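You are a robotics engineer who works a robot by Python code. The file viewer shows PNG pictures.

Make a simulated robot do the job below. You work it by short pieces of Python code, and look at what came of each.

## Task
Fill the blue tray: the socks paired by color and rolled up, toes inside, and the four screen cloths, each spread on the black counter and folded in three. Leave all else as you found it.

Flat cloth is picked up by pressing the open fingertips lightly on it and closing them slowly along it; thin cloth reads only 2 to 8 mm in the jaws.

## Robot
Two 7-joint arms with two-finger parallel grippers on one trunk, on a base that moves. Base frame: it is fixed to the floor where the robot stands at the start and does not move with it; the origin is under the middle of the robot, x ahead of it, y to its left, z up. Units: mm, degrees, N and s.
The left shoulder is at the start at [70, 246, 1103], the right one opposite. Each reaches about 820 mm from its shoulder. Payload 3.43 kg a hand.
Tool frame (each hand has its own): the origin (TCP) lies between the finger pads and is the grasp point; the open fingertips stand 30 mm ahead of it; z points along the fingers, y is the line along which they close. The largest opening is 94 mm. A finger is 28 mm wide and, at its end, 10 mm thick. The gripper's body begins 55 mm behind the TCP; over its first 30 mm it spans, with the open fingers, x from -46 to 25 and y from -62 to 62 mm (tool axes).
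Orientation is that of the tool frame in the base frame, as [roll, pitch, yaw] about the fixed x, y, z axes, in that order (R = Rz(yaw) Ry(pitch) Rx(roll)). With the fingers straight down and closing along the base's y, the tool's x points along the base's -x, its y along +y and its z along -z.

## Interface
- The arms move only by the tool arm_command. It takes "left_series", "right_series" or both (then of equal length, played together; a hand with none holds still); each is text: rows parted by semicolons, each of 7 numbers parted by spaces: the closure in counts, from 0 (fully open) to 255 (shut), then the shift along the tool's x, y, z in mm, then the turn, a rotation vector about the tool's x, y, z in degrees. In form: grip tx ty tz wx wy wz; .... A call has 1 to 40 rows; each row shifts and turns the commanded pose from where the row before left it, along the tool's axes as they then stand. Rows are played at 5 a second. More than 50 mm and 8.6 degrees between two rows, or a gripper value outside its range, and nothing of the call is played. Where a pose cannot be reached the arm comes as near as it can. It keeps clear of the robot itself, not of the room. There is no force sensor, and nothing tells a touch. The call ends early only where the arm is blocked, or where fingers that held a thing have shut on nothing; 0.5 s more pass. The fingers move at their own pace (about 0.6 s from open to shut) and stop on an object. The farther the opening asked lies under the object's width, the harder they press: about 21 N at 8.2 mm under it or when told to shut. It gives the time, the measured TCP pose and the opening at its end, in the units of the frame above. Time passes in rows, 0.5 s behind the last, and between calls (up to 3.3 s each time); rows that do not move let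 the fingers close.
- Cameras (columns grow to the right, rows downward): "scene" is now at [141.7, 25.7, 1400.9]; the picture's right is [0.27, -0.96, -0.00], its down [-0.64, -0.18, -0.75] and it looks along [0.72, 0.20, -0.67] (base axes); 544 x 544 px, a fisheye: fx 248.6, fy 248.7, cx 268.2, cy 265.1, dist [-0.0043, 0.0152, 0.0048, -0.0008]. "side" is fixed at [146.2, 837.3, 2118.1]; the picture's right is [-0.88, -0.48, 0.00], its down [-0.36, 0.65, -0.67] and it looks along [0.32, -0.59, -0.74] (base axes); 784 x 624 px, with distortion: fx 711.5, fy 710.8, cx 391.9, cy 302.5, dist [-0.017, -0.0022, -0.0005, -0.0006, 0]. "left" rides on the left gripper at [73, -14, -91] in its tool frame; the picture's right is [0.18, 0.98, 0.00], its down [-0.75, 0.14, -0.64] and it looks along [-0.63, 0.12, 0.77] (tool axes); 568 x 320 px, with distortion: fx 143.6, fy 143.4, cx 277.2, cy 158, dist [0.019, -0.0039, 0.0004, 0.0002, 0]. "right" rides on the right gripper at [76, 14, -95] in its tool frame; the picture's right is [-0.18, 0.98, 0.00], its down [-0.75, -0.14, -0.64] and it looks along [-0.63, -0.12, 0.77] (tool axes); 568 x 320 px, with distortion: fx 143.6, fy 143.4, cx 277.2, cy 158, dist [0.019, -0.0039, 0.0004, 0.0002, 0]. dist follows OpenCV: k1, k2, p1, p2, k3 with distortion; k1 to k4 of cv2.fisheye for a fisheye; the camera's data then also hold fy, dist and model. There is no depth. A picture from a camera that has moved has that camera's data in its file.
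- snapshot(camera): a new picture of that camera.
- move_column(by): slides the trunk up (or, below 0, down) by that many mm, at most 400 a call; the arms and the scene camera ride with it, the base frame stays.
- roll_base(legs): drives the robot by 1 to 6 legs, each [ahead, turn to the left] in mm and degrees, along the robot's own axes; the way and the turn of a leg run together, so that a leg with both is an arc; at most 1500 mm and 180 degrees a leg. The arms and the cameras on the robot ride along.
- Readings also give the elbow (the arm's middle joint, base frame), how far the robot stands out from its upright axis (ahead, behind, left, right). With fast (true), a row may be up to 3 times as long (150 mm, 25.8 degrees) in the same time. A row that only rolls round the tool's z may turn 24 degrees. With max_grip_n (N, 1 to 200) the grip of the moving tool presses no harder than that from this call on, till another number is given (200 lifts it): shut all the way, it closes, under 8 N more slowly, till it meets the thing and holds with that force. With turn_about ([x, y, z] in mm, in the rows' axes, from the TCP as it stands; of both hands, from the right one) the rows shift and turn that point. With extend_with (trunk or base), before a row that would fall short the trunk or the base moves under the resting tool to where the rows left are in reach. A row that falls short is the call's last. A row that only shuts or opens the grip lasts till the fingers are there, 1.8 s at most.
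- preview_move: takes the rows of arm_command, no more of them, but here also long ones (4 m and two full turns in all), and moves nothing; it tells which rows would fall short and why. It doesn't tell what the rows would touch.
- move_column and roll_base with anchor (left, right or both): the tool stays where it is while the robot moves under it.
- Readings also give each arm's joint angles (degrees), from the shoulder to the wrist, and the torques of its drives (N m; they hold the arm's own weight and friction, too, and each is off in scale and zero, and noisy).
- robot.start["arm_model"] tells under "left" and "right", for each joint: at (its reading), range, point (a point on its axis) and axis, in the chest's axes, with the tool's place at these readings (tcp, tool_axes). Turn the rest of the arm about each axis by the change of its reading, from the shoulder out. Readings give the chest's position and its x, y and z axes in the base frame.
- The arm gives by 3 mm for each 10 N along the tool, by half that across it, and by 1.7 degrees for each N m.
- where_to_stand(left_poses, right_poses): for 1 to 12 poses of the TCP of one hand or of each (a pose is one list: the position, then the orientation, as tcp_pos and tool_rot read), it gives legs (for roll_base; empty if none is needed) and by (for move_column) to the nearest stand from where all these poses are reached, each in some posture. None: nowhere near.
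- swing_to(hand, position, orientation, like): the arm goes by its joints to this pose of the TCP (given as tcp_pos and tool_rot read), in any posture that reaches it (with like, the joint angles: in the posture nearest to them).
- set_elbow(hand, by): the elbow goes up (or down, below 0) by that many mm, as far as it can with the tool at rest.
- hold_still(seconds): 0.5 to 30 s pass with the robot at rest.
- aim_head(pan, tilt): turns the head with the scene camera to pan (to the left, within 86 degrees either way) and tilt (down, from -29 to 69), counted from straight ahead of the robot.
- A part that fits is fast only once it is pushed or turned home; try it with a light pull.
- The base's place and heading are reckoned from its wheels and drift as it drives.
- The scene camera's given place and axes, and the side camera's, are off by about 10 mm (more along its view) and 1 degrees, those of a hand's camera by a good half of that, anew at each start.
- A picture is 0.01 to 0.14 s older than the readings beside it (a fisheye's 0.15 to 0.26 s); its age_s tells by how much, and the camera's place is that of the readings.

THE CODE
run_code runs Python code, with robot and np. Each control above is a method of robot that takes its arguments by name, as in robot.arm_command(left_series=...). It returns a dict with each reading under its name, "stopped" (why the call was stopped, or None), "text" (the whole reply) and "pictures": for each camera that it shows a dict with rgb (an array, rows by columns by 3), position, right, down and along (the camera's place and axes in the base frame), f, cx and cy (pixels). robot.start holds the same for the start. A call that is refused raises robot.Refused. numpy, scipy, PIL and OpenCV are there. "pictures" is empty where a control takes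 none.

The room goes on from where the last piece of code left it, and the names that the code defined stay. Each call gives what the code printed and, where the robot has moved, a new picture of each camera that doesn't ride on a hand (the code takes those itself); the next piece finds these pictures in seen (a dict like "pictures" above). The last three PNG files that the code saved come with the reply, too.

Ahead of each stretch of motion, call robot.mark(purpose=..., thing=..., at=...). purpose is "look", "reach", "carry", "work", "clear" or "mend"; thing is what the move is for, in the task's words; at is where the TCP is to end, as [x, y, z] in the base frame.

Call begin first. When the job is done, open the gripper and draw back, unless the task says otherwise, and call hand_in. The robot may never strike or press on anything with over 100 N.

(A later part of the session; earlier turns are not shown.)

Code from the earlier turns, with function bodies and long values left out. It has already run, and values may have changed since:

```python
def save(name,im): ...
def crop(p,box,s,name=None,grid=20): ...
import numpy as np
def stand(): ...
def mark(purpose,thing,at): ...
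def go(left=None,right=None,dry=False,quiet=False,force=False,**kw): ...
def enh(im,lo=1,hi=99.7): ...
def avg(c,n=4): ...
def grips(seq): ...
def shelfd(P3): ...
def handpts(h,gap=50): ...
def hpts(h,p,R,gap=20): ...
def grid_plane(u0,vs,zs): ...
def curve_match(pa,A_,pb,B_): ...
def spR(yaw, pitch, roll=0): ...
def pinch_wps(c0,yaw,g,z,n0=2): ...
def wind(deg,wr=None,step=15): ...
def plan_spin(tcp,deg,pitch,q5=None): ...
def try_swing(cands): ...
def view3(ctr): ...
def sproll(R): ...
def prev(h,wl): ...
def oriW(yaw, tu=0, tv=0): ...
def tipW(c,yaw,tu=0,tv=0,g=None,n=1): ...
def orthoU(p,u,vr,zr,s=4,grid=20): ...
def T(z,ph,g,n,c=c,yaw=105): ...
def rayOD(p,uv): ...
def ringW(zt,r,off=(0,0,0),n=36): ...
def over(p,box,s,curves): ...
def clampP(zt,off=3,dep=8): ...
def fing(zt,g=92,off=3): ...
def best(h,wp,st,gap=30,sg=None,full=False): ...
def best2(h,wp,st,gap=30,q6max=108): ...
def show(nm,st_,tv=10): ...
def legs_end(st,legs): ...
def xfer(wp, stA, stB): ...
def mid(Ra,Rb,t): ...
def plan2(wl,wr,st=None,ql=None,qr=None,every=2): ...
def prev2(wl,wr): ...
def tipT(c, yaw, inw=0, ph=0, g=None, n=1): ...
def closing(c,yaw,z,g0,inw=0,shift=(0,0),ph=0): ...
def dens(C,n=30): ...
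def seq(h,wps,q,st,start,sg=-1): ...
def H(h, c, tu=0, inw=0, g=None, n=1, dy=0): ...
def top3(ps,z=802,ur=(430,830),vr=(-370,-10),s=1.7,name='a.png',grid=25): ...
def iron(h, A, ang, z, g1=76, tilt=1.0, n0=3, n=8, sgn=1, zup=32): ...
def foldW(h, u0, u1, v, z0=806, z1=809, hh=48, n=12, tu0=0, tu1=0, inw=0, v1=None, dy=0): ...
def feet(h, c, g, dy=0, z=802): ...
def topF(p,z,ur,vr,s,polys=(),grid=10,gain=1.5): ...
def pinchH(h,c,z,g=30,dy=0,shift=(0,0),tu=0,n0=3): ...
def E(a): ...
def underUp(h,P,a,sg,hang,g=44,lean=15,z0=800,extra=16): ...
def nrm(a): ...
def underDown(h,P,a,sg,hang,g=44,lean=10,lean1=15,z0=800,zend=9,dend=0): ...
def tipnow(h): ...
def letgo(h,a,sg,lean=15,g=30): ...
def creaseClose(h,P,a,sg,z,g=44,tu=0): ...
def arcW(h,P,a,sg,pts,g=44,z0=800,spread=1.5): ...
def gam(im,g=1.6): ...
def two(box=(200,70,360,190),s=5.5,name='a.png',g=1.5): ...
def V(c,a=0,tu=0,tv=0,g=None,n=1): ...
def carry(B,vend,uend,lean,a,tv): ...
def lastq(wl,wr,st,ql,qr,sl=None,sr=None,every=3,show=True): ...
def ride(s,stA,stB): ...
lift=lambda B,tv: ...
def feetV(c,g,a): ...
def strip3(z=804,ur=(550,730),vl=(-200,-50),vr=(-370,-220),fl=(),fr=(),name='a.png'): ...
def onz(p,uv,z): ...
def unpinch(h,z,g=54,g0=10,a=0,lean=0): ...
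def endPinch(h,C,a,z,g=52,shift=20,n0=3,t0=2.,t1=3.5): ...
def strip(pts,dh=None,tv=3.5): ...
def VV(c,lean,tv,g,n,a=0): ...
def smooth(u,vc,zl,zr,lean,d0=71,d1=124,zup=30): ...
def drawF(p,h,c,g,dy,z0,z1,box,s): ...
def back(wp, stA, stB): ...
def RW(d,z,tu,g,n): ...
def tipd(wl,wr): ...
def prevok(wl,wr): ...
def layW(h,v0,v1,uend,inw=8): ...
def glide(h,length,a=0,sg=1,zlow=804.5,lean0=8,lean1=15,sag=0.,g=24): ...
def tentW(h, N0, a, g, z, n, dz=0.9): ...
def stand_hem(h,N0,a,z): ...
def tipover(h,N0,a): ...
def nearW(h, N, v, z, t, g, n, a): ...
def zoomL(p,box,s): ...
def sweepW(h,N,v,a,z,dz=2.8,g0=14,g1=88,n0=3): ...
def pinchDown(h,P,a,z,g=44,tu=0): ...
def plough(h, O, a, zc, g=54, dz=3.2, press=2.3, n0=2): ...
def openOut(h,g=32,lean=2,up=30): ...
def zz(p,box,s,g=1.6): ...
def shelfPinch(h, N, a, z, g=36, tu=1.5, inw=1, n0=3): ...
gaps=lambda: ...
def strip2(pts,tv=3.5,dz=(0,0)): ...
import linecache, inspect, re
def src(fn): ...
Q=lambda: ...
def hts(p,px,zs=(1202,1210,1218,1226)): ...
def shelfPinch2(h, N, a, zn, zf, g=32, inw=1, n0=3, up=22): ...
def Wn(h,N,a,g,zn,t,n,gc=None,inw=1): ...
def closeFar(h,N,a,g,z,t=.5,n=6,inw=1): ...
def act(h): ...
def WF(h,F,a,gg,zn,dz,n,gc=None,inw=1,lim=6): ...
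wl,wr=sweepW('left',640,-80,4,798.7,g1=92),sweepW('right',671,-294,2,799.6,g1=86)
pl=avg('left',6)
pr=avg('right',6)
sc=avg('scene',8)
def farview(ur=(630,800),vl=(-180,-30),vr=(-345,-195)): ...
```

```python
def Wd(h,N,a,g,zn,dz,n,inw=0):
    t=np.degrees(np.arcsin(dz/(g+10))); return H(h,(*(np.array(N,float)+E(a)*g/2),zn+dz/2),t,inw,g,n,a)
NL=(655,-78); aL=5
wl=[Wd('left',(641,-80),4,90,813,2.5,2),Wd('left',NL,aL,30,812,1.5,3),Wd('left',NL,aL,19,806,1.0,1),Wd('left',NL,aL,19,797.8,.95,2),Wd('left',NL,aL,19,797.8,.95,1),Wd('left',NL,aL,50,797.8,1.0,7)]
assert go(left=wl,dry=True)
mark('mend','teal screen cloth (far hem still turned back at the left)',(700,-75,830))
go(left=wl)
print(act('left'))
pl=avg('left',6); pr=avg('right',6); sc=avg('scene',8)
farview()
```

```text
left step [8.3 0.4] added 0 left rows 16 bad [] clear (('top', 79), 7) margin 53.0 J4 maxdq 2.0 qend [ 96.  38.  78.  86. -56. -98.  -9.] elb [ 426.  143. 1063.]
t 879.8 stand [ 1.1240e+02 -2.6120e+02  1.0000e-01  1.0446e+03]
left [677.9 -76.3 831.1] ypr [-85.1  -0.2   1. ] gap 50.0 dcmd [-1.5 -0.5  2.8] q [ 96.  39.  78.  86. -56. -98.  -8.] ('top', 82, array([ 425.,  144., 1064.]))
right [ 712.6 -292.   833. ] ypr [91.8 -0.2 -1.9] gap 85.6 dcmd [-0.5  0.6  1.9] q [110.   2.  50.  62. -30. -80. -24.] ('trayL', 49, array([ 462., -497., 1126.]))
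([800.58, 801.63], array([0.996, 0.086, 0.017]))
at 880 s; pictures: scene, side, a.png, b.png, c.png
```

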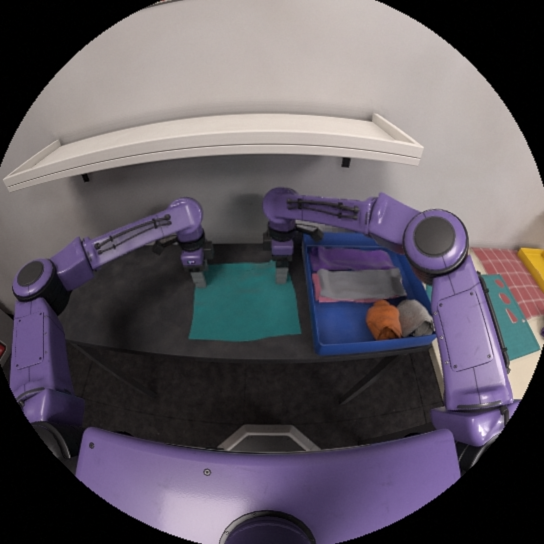

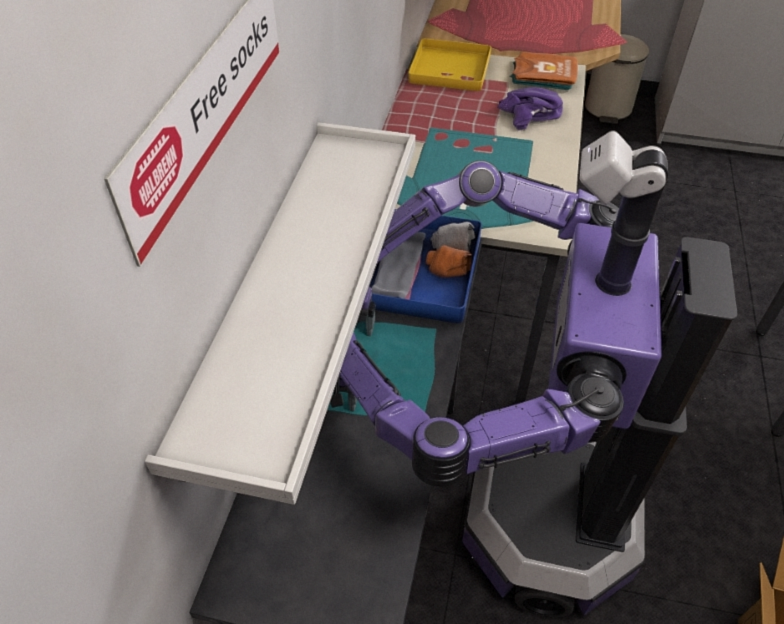

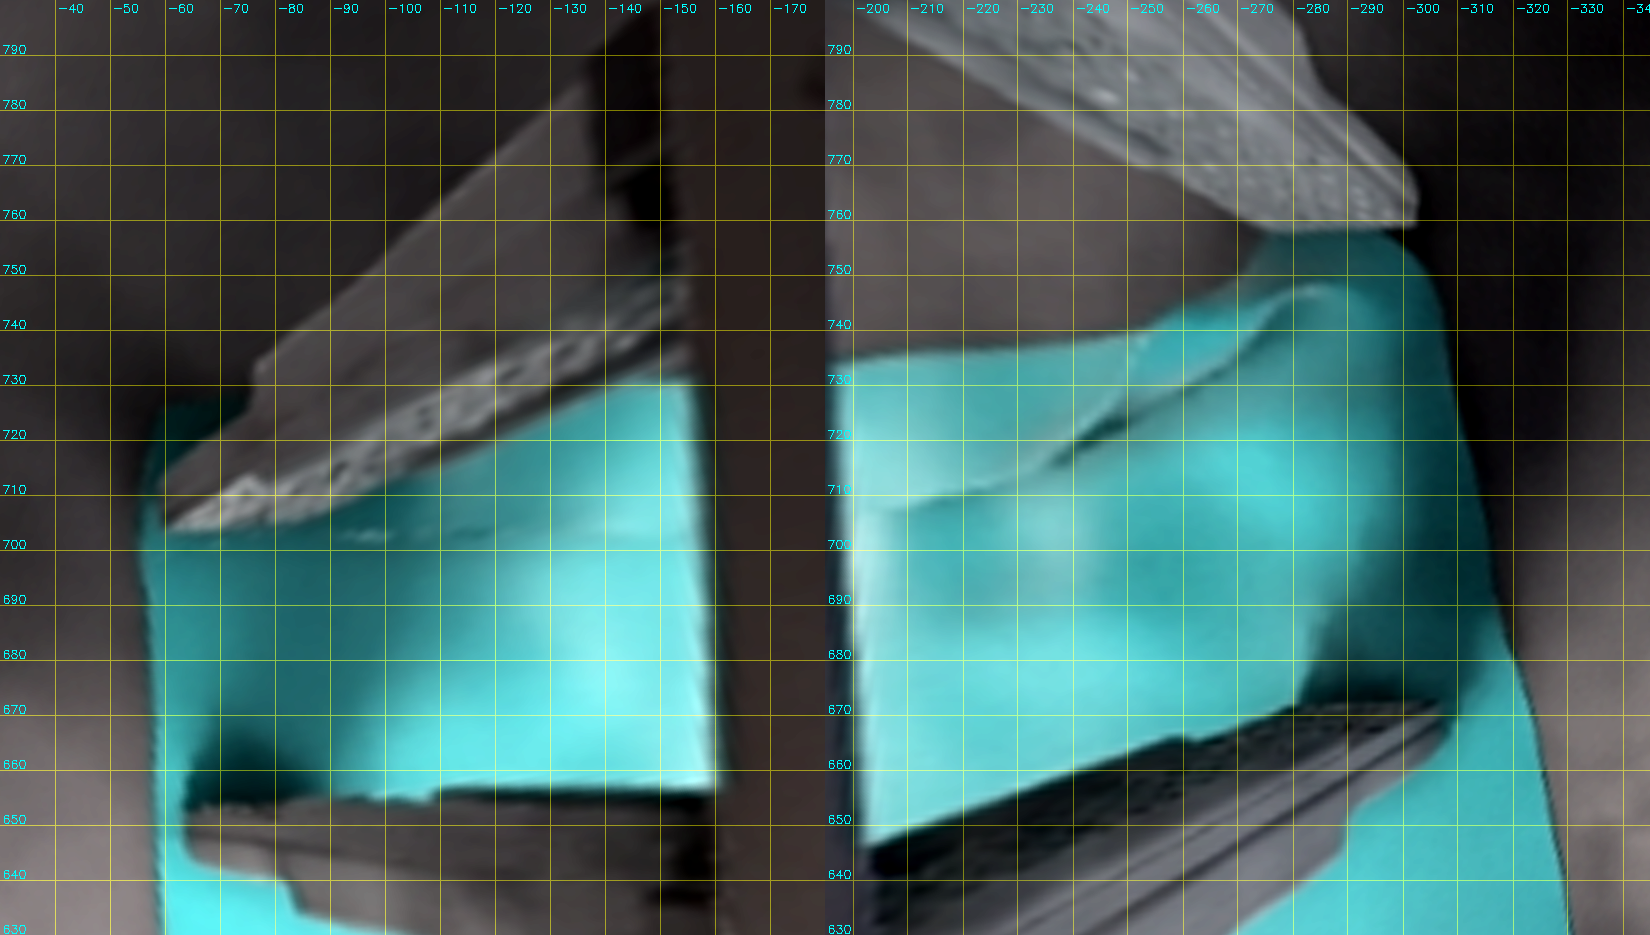

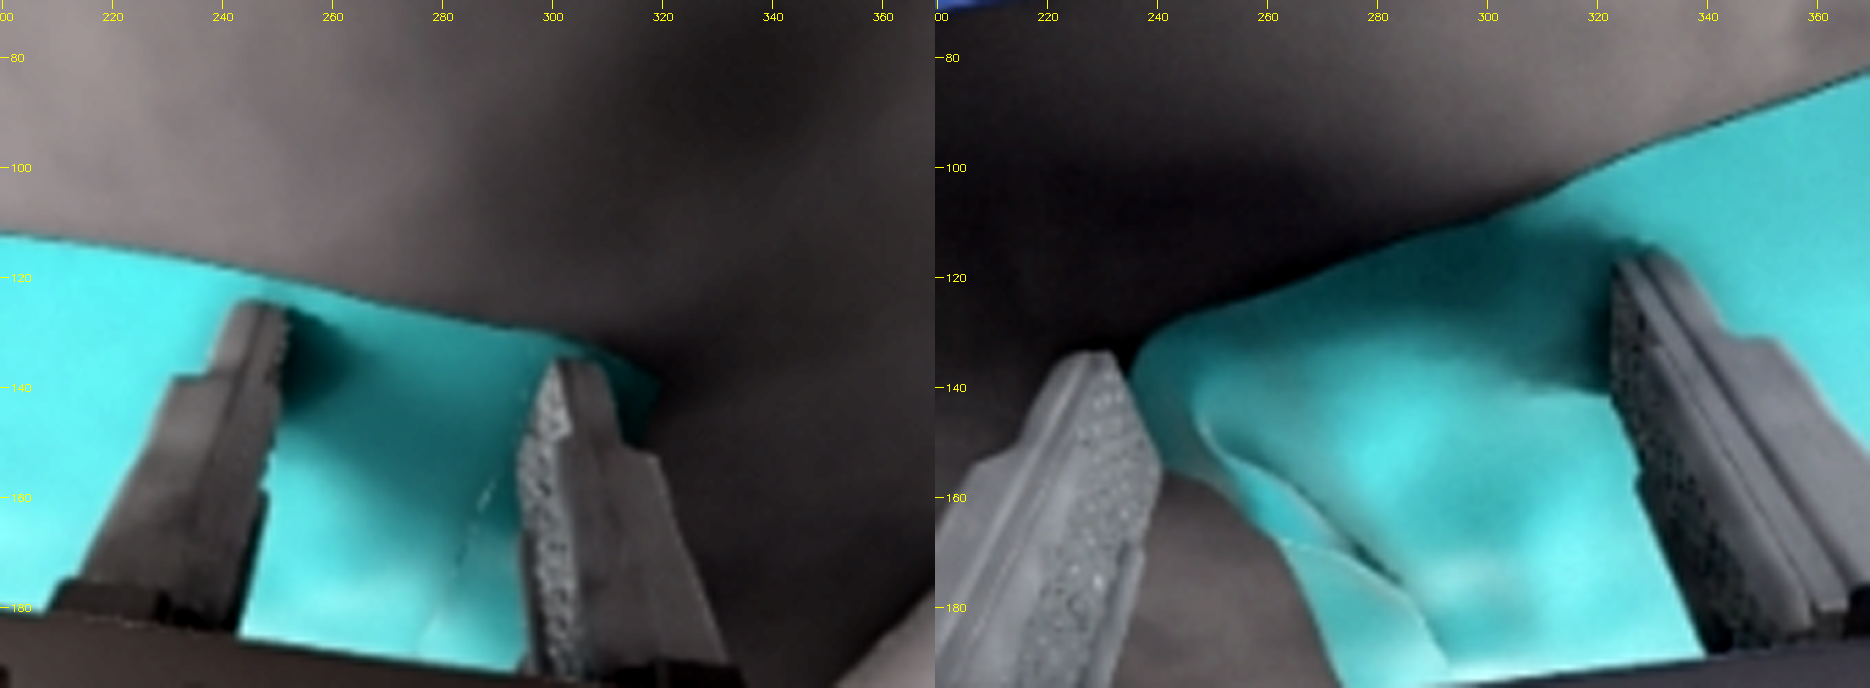

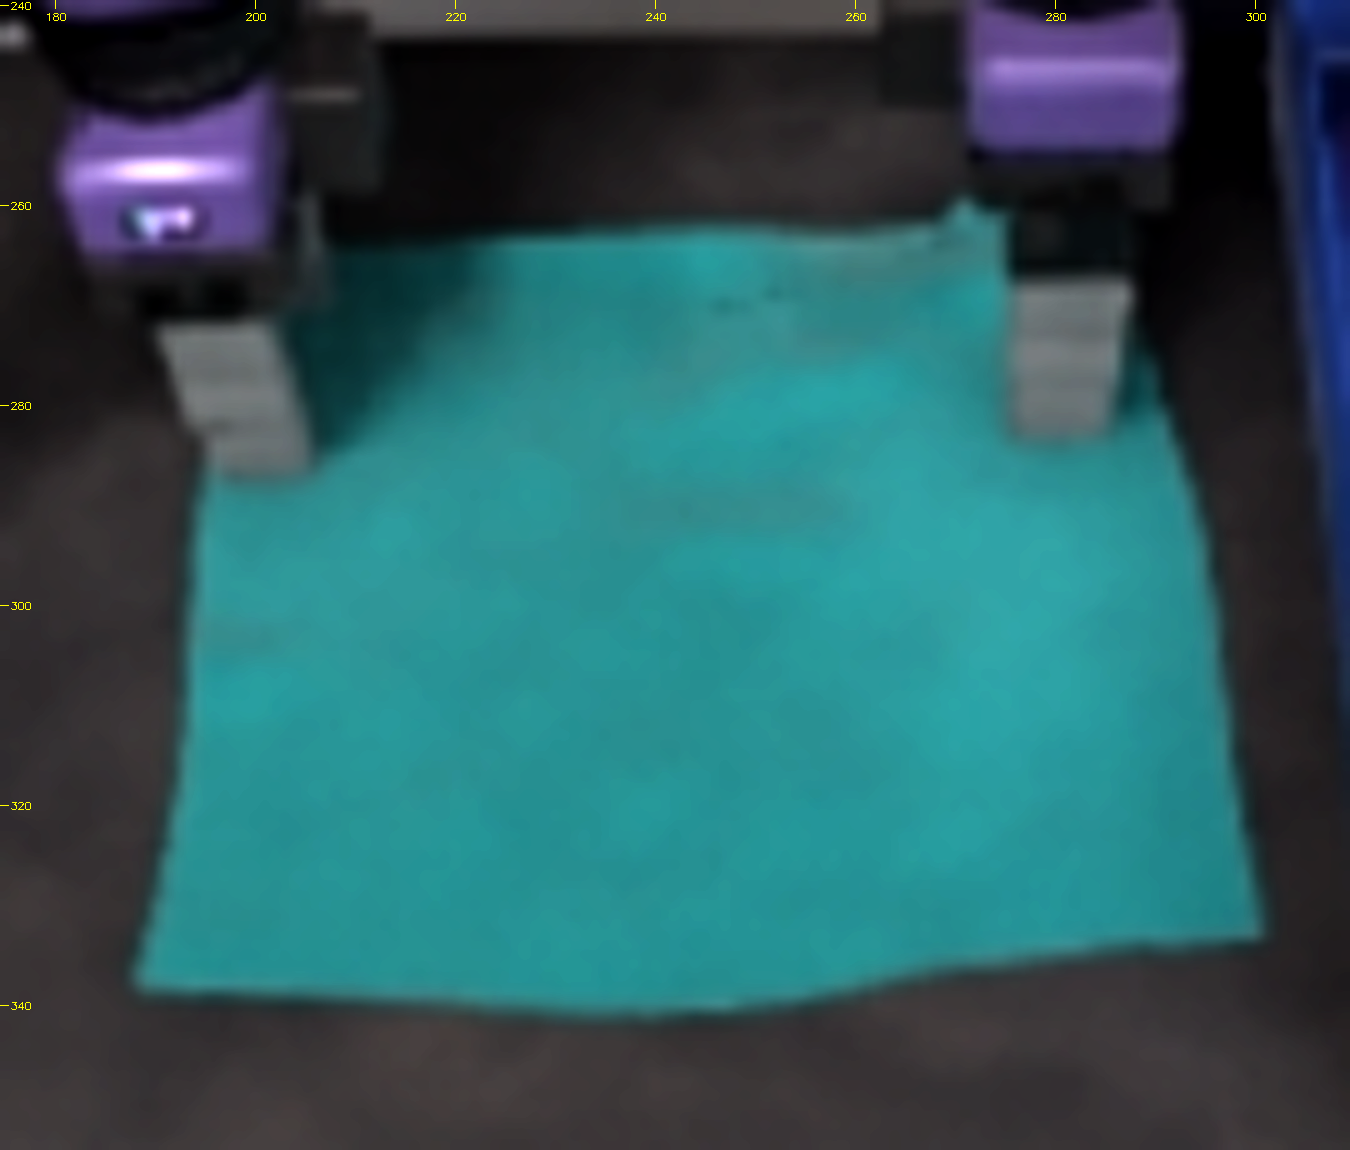

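```python
go(left=[Wd('left',NL,aL,93.5,797.9,1.0,9)])
print(act('left'))
pl=avg('left',6); pr=avg('right',6); sc=avg('scene',8)
farview()
```

```text
t 881.8 stand [ 1.1270e+02 -2.6110e+02  1.0000e-01  1.0443e+03]
left [699.7 -74.8 830.9] ypr [-85.1  -0.1   0.4] gap 94.0 dcmd [-1.6 -0.8  2.5] q [  94.   35.   80.   79.  -55. -100.  -11.] ('wall', 66, array([ 434.,  130., 1058.]))
right [ 712.7 -292.   832.9] ypr [91.8 -0.2 -1.8] gap 85.6 dcmd [-0.4  0.5  1.8] q [110.   2.  50.  62. -30. -80. -24.] ('trayL', 48, array([ 462., -497., 1126.]))
([800.54, 801.26], array([0.996, 0.086, 0.007]))
at 882 s; pictures: scene, side, a.png, b.png, c.png
```

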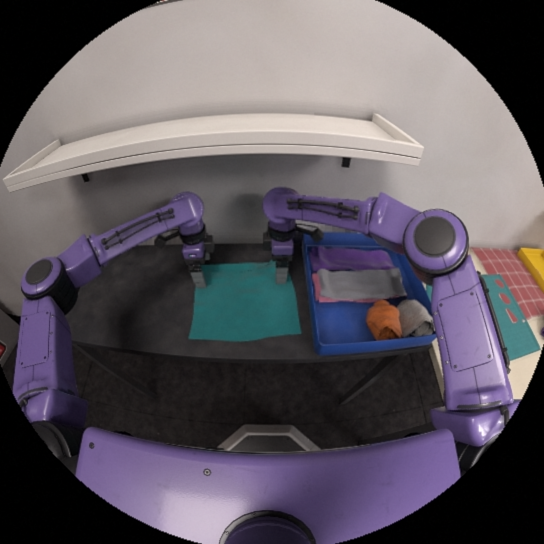

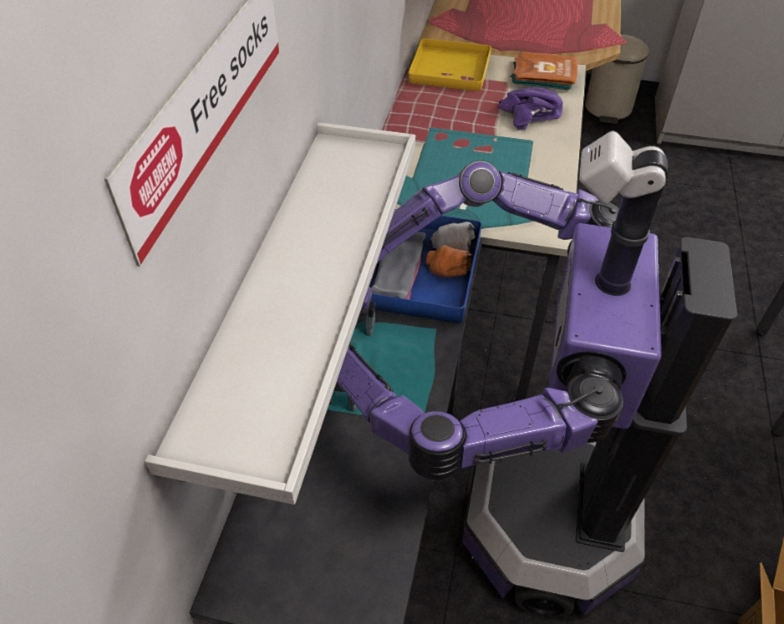

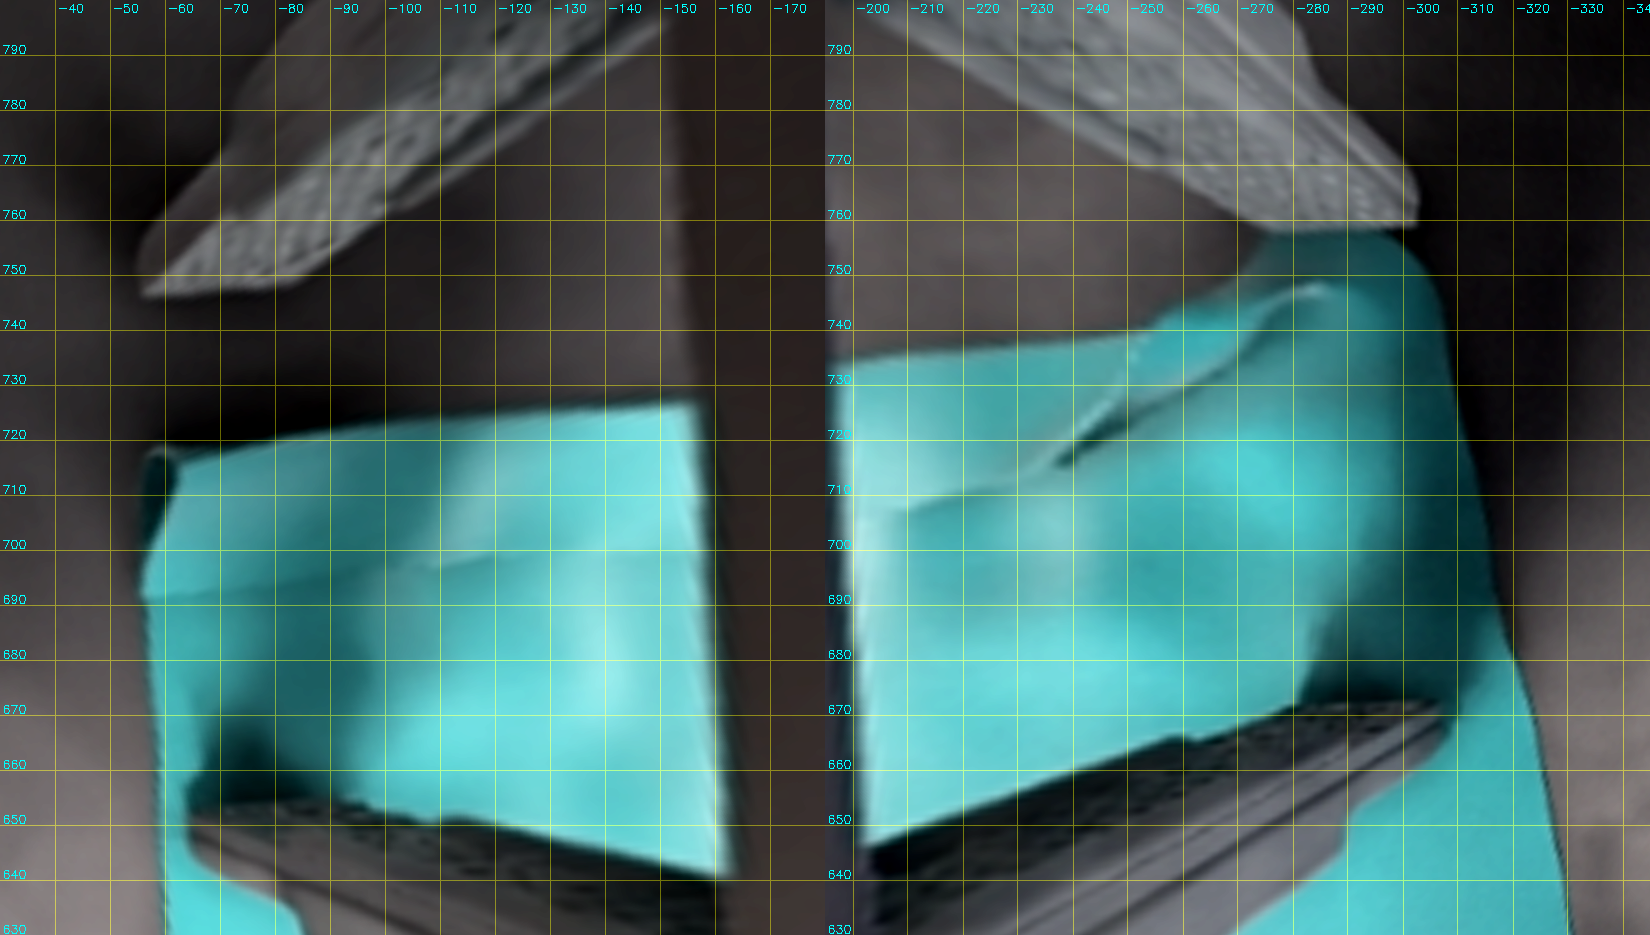

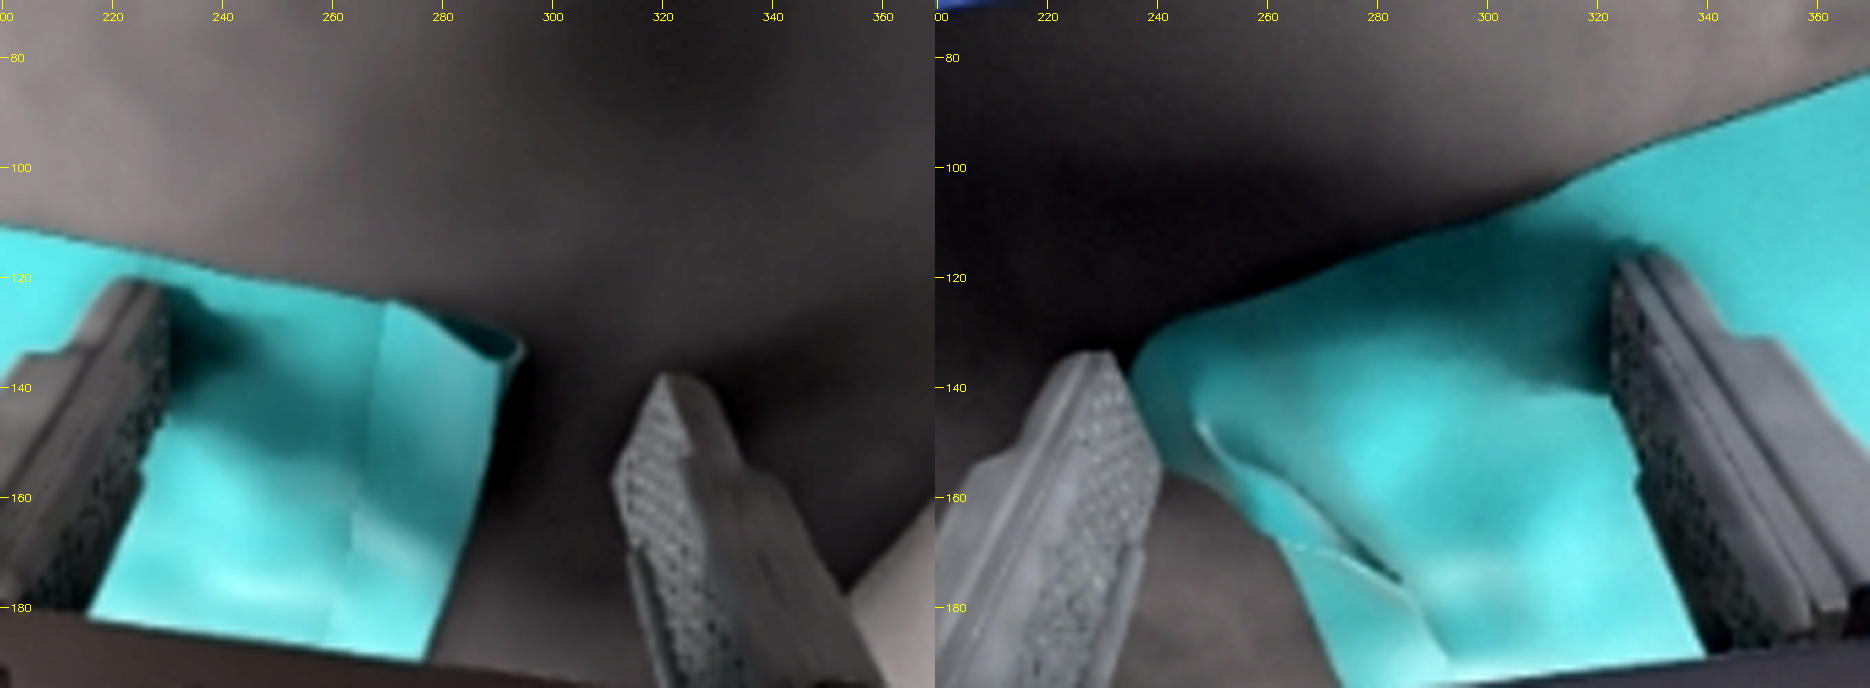

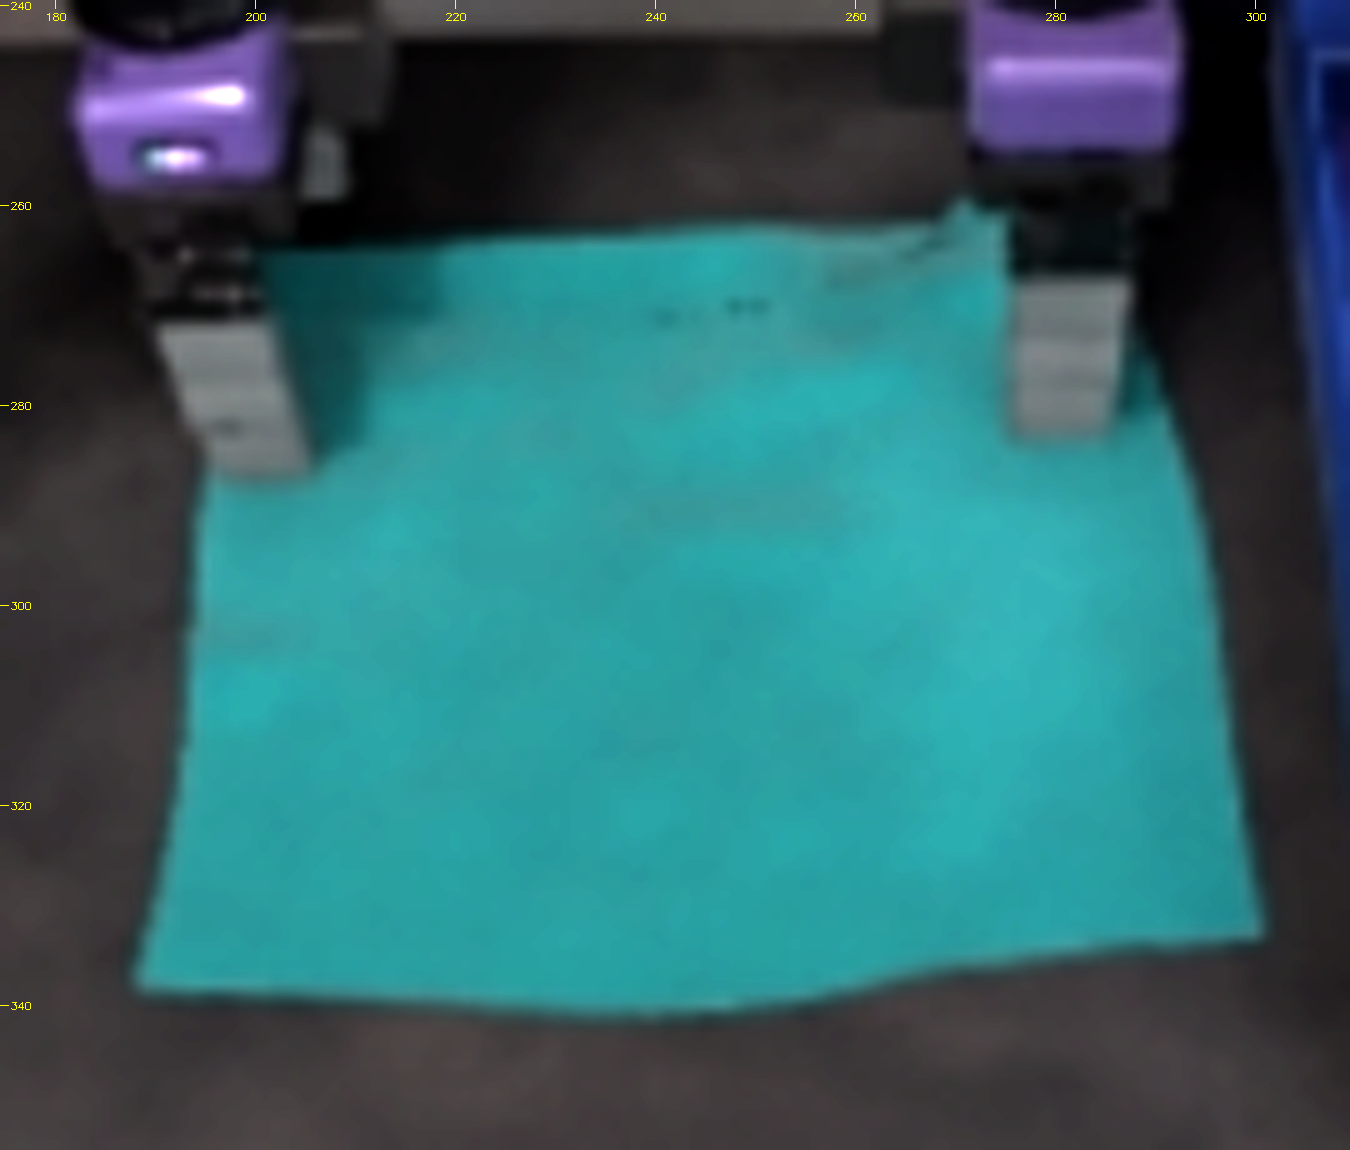

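```python
wl=[Wd('left',NL,aL,93,816,1.0,2),Wd('left',(668,-86),4,55,826,1,3),Wd('left',(679,-94),4,14,824,1,3)]
wr=[Wd('right',(671,-294),2,88,816,2.8,2),Wd('right',(680,-268),2,55,828,1.5,3),Wd('right',(688,-238),3,14,826,1,3)]
_=lastq(wl,wr,stand(),*Q(),every=2)
assert go(left=wl,right=wr,dry=True)
go(left=wl,right=wr)
pl=avg('left',6); pr=avg('right',6); sc=avg('scene',8)
farview()
```

```text
0 [701. -74. 837.] (array([  94,   35,   81,   79,  -54, -101,  -11]), ('wall', 64)) | [ 714. -293.  839.] (array([110,   3,  50,  61, -29, -81, -25]), ('trayL', 48)) 103
2 [700. -76. 851.] (array([  95,   36,   82,   79,  -53, -103,  -10]), ('wall', 66)) | [ 713. -288.  853.] (array([111,   3,  52,  61, -29, -83, -23]), ('rimF', 50)) 96
4 [695. -84. 856.] (array([  97,   35,   81,   81,  -52, -103,   -9]), ('wall', 71)) | [ 707. -267.  859.] (array([111,   0,  52,  59, -27, -84, -22]), ('rimF', 47)) 67
6 [687. -91. 855.] (array([  98,   36,   80,   84,  -54, -101,   -8]), ('shelf', 78)) | [ 697. -245.  857.] (array([111,  -2,  53,  60, -28, -84, -20]), ('rimF', 50)) 38
7 [685. -94. 854.] (array([ 98,  36,  78,  85, -54, -99,  -8]), ('shelf', 79)) | [ 694. -238.  856.] (array([112,  -3,  53,  60, -28, -83, -19]), ('rimF', 51)) 28
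left step [9.2 0.5] added 0 left rows 8 bad [] clear (('wall', 64), 0) margin 58.0 J2 maxdq 2.0 qend [ 98.  36.  78.  85. -54. -99.  -8.] elb [ 431.  133. 1075.]
right step [12.4  0.5] added 0 right rows 8 bad [] clear (('rimF', 47), 3) margin 20.0 J2 maxdq 1.0 qend [112.  -3.  53.  60. -28. -83. -19.] elb [ 457. -468. 1134.]
t 884.0 stand [ 1.1360e+02 -2.6100e+02  1.0000e-01  1.0443e+03]
left [683.9 -93.5 854.1] ypr [-86.2  -0.    2.7] gap 14.3 dcmd [-0.8  0.1 -0.4] q [ 98.  37.  79.  86. -55. -99.  -7.] ('shelf', 78, array([ 431.,  135., 1075.]))
right [ 694.1 -237.7  855.9] ypr [92.9 -0.1 -2.3] gap 14.6 dcmd [ 0.4 -0.  -0.6] q [113.  -4.  51.  60. -26. -82. -20.] ('rimF', 49, array([ 456., -464., 1138.]))
at 884 s; pictures: scene, side, a.png, b.png, c.png
```

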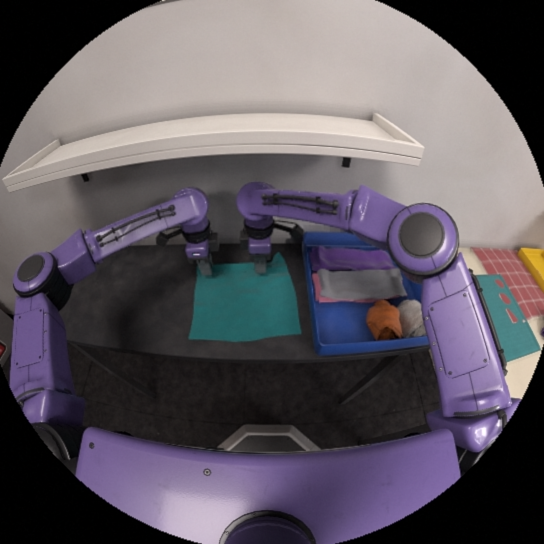

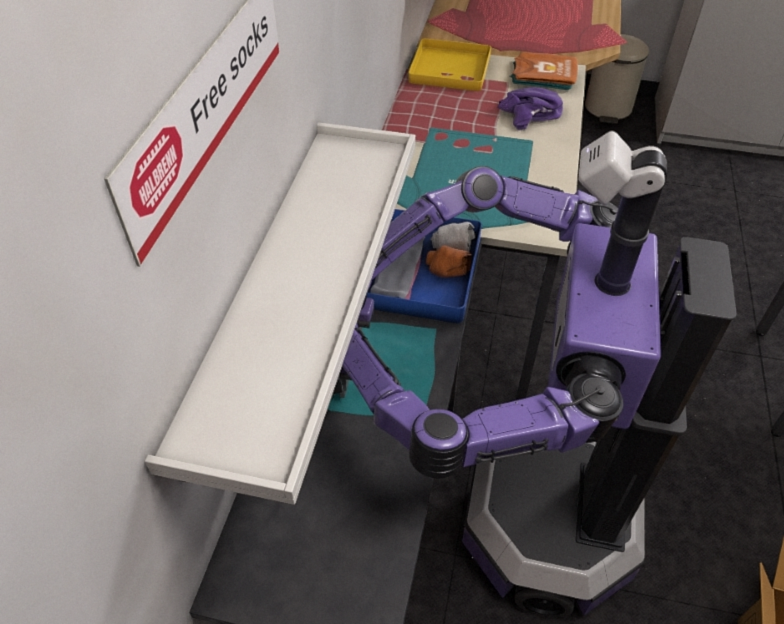

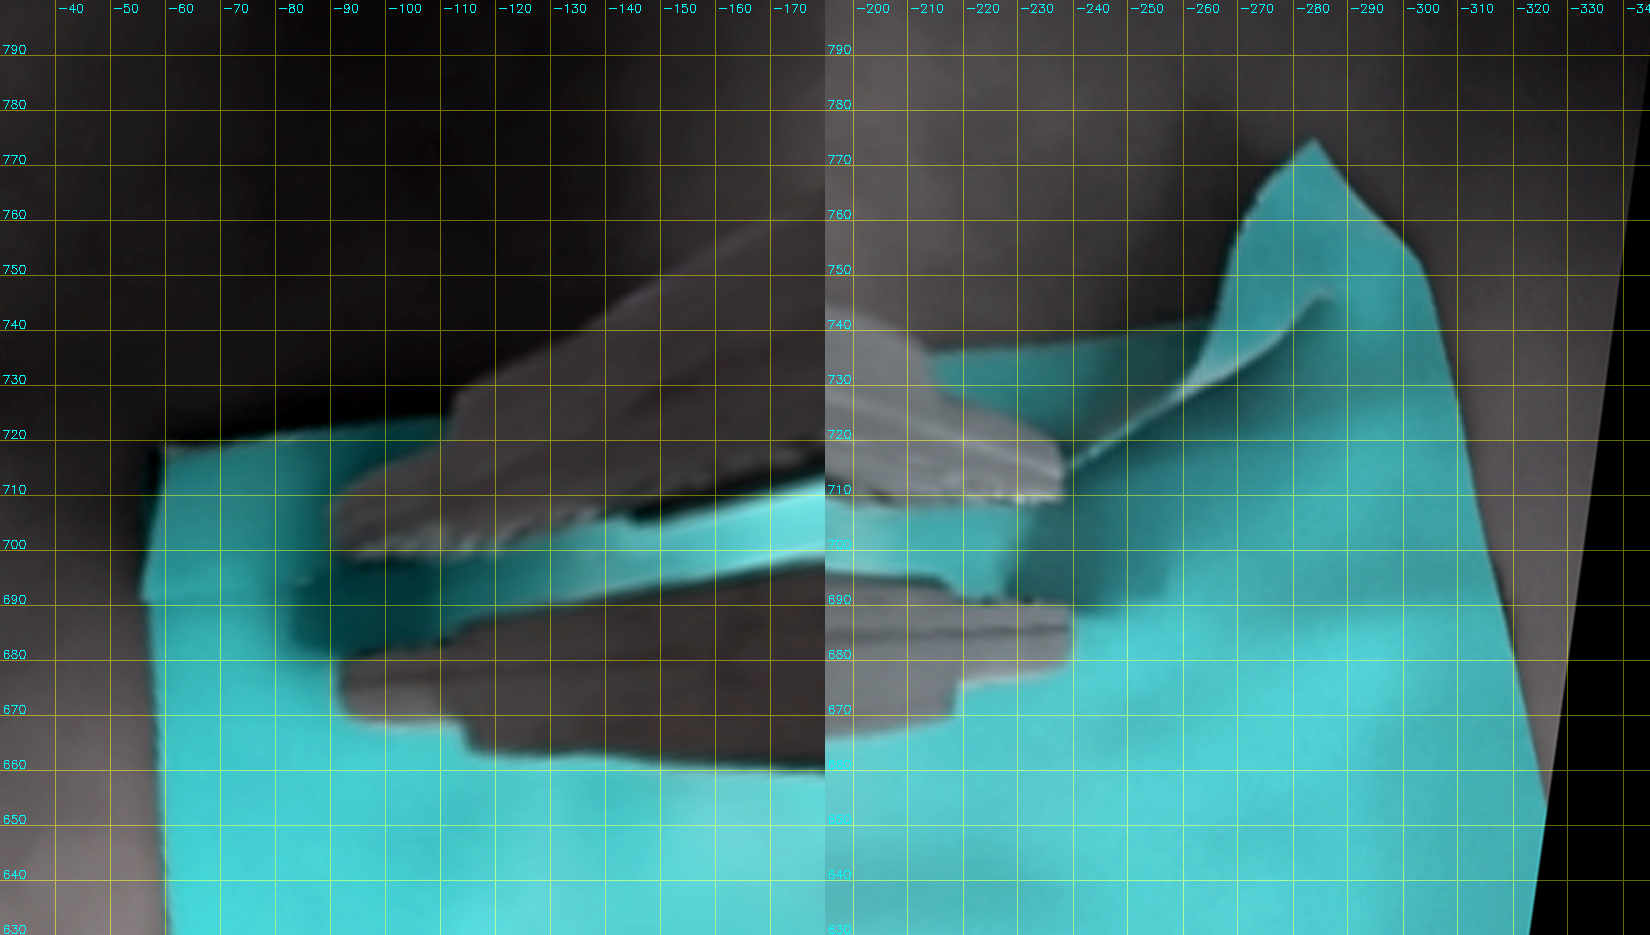

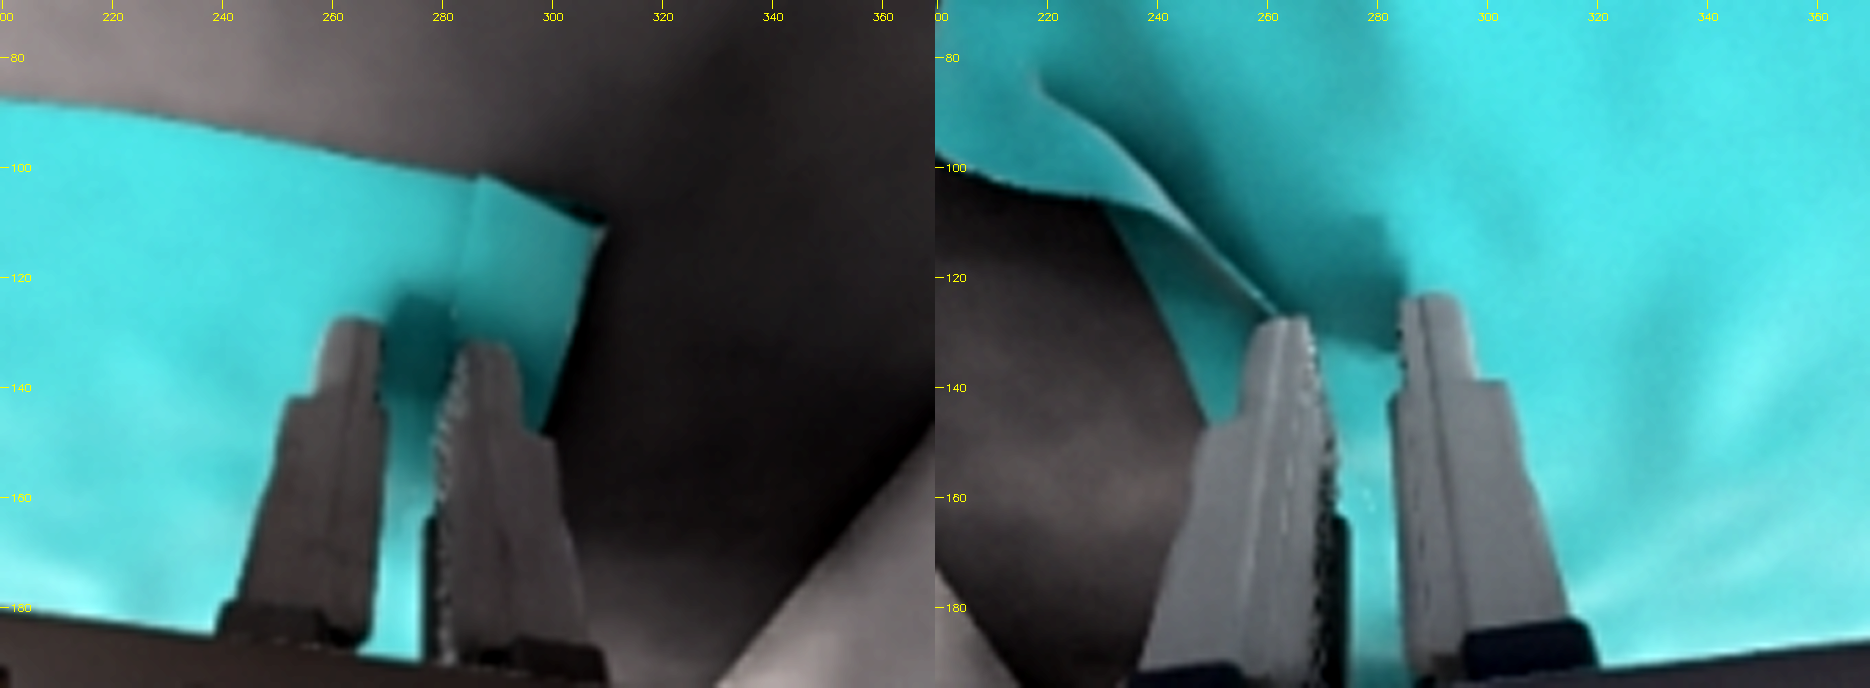

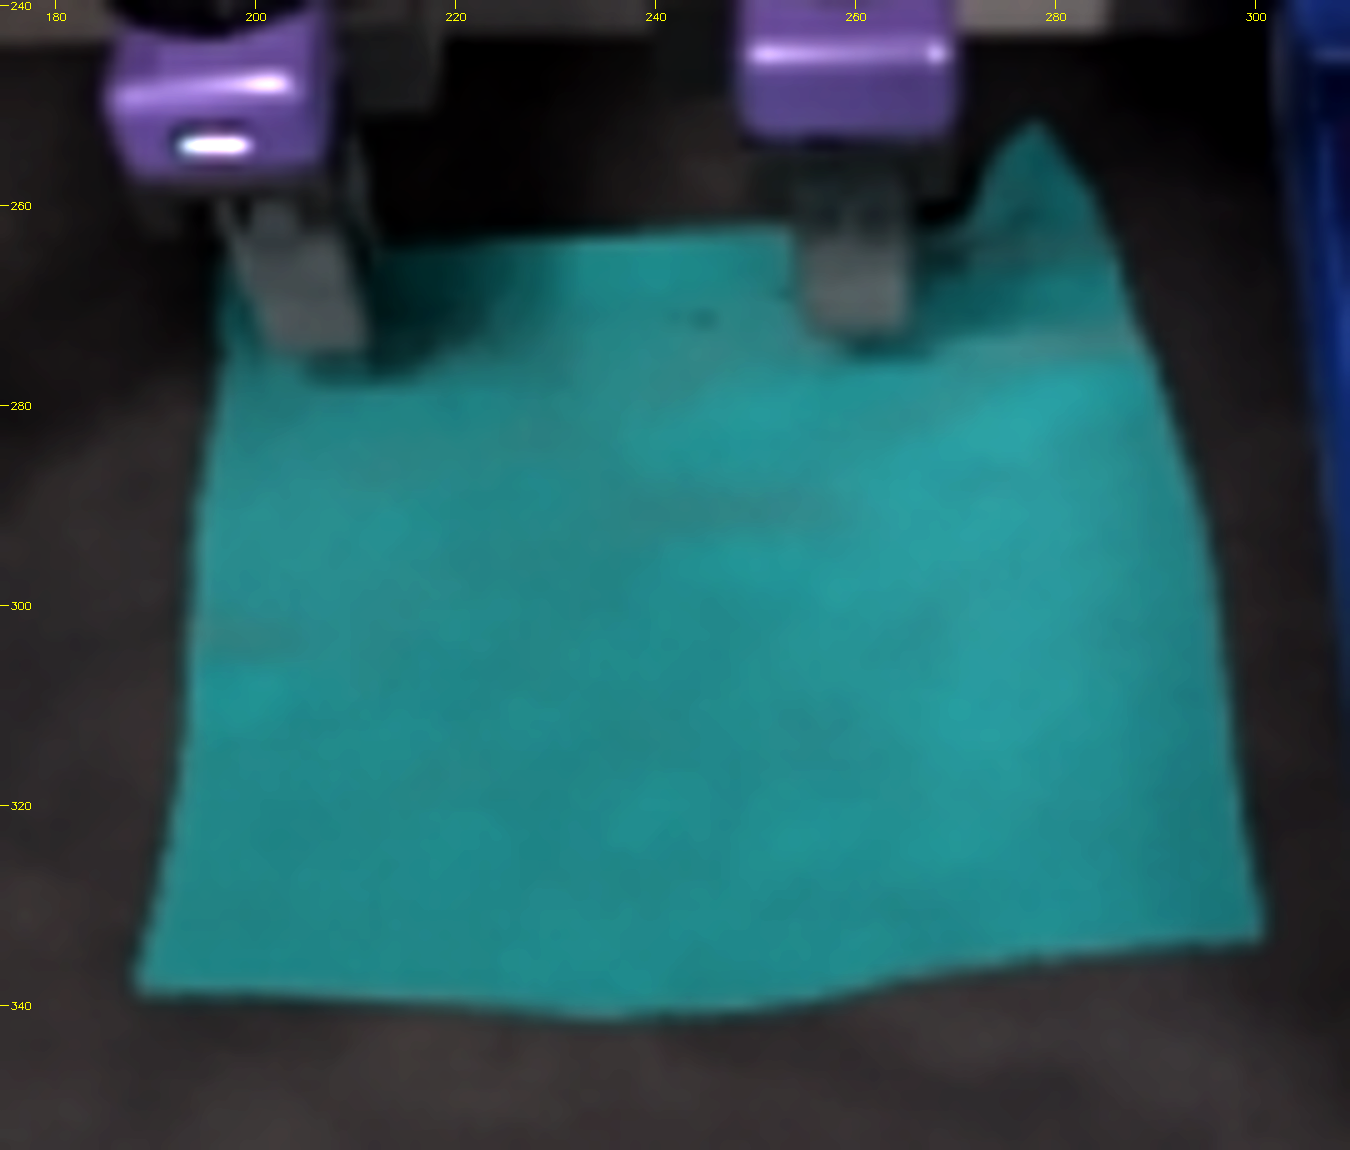

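```python
NL=(678,-95); aL=4; NR=(683,-249); aR=12
def sweep2(h,N,a,zn,dz,g1,dz1=None):
    return [Wd(h,N,a,14,zn+8,dz,2),Wd(h,N,a,14,zn,dz,2),Wd(h,N,a,14,zn,dz,1),Wd(h,N,a,50,zn,dz,7),Wd(h,N,a,g1,zn,dz1 or dz,7)]
wl=sweep2('left',NL,aL,797.8,.8,88,.8); wr=sweep2('right',NR,aR,798.9,1.4,88,1.4)
_=lastq(wl,wr,stand(),*Q(),every=4)
assert go(left=wl,right=wr,dry=True)
go(left=wl,right=wr)
print(act('left'),act('right'))
pl=avg('left',6); pr=avg('right',6); sc=avg('scene',8)
farview()
```

```text
0 [684. -94. 846.] (array([ 98,  36,  78,  85, -55, -98,  -8]), ('wall', 83)) | [ 691. -243.  847.] (array([112,  -2,  51,  64, -29, -79, -24]), ('rimF', 54)) 34
4 [684. -95. 828.] (array([ 96,  36,  77,  85, -56, -96,  -9]), ('top', 79)) | [ 688. -248.  830.] (array([112,  -1,  50,  66, -32, -76, -29]), ('trayL', 56)) 39
8 [693. -94. 828.] (array([ 97,  34,  75,  81, -55, -95, -11]), ('wall', 74)) | [ 697. -246.  830.] (array([110,  -2,  51,  61, -30, -79, -30]), ('trayL', 57)) 37
12 [705. -93. 828.] (array([ 98,  31,  74,  77, -52, -95, -14]), ('wall', 61)) | [ 710. -243.  830.] (array([106,  -4,  53,  53, -29, -84, -32]), ('wall', 55)) 35
16 [718. -92. 828.] (array([ 98,  29,  72,  72, -51, -95, -16]), ('wall', 48)) | [ 722. -241.  830.] (array([103,  -7,  55,  46, -29, -88, -33]), ('wall', 42)) 33
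18 [722. -92. 828.] (array([ 98,  28,  72,  71, -50, -95, -17]), ('wall', 44)) | [ 726. -240.  830.] (array([102,  -8,  54,  43, -27, -88, -34]), ('wall', 38)) 33
left step [9.4 0.2] added 0 left rows 19 bad [] clear (('wall', 44), 18) margin 51.0 J2 maxdq 1.0 qend [ 98.  28.  72.  71. -50. -95. -17.] elb [ 450.   99. 1074.]
right step [11.3  4.5] added 0 right rows 19 bad [] clear (('wall', 38), 18) margin 15.0 J2 maxdq 4.0 qend [102.  -8.  54.  43. -27. -88. -34.] elb [ 464. -443. 1089.]
t 888.4 stand [ 1.1230e+02 -2.6120e+02  1.0000e-01  1.0461e+03]
left [720.3 -92.1 830.6] ypr [-86.   -0.    0.3] gap 88.0 dcmd [-1.3 -0.2  2.4] q [  94.   29.   80.   71.  -54. -100.  -15.] ('wall', 46, array([ 448.,  102., 1057.]))
right [ 724.3 -240.3  831.8] ypr [101.9  -0.   -0.5] gap 88.6 dcmd [-1.3 -0.3  2.2] q [102.  -8.  53.  43. -26. -89. -34.] ('wall', 40, array([ 463., -442., 1089.]))
([800.34, 800.86], array([0.998, 0.069, 0.005])) ([802.23, 801.37], array([-0.979, -0.205, -0.009]))
at 888 s; pictures: scene, side, a.png, b.png, c.png
```

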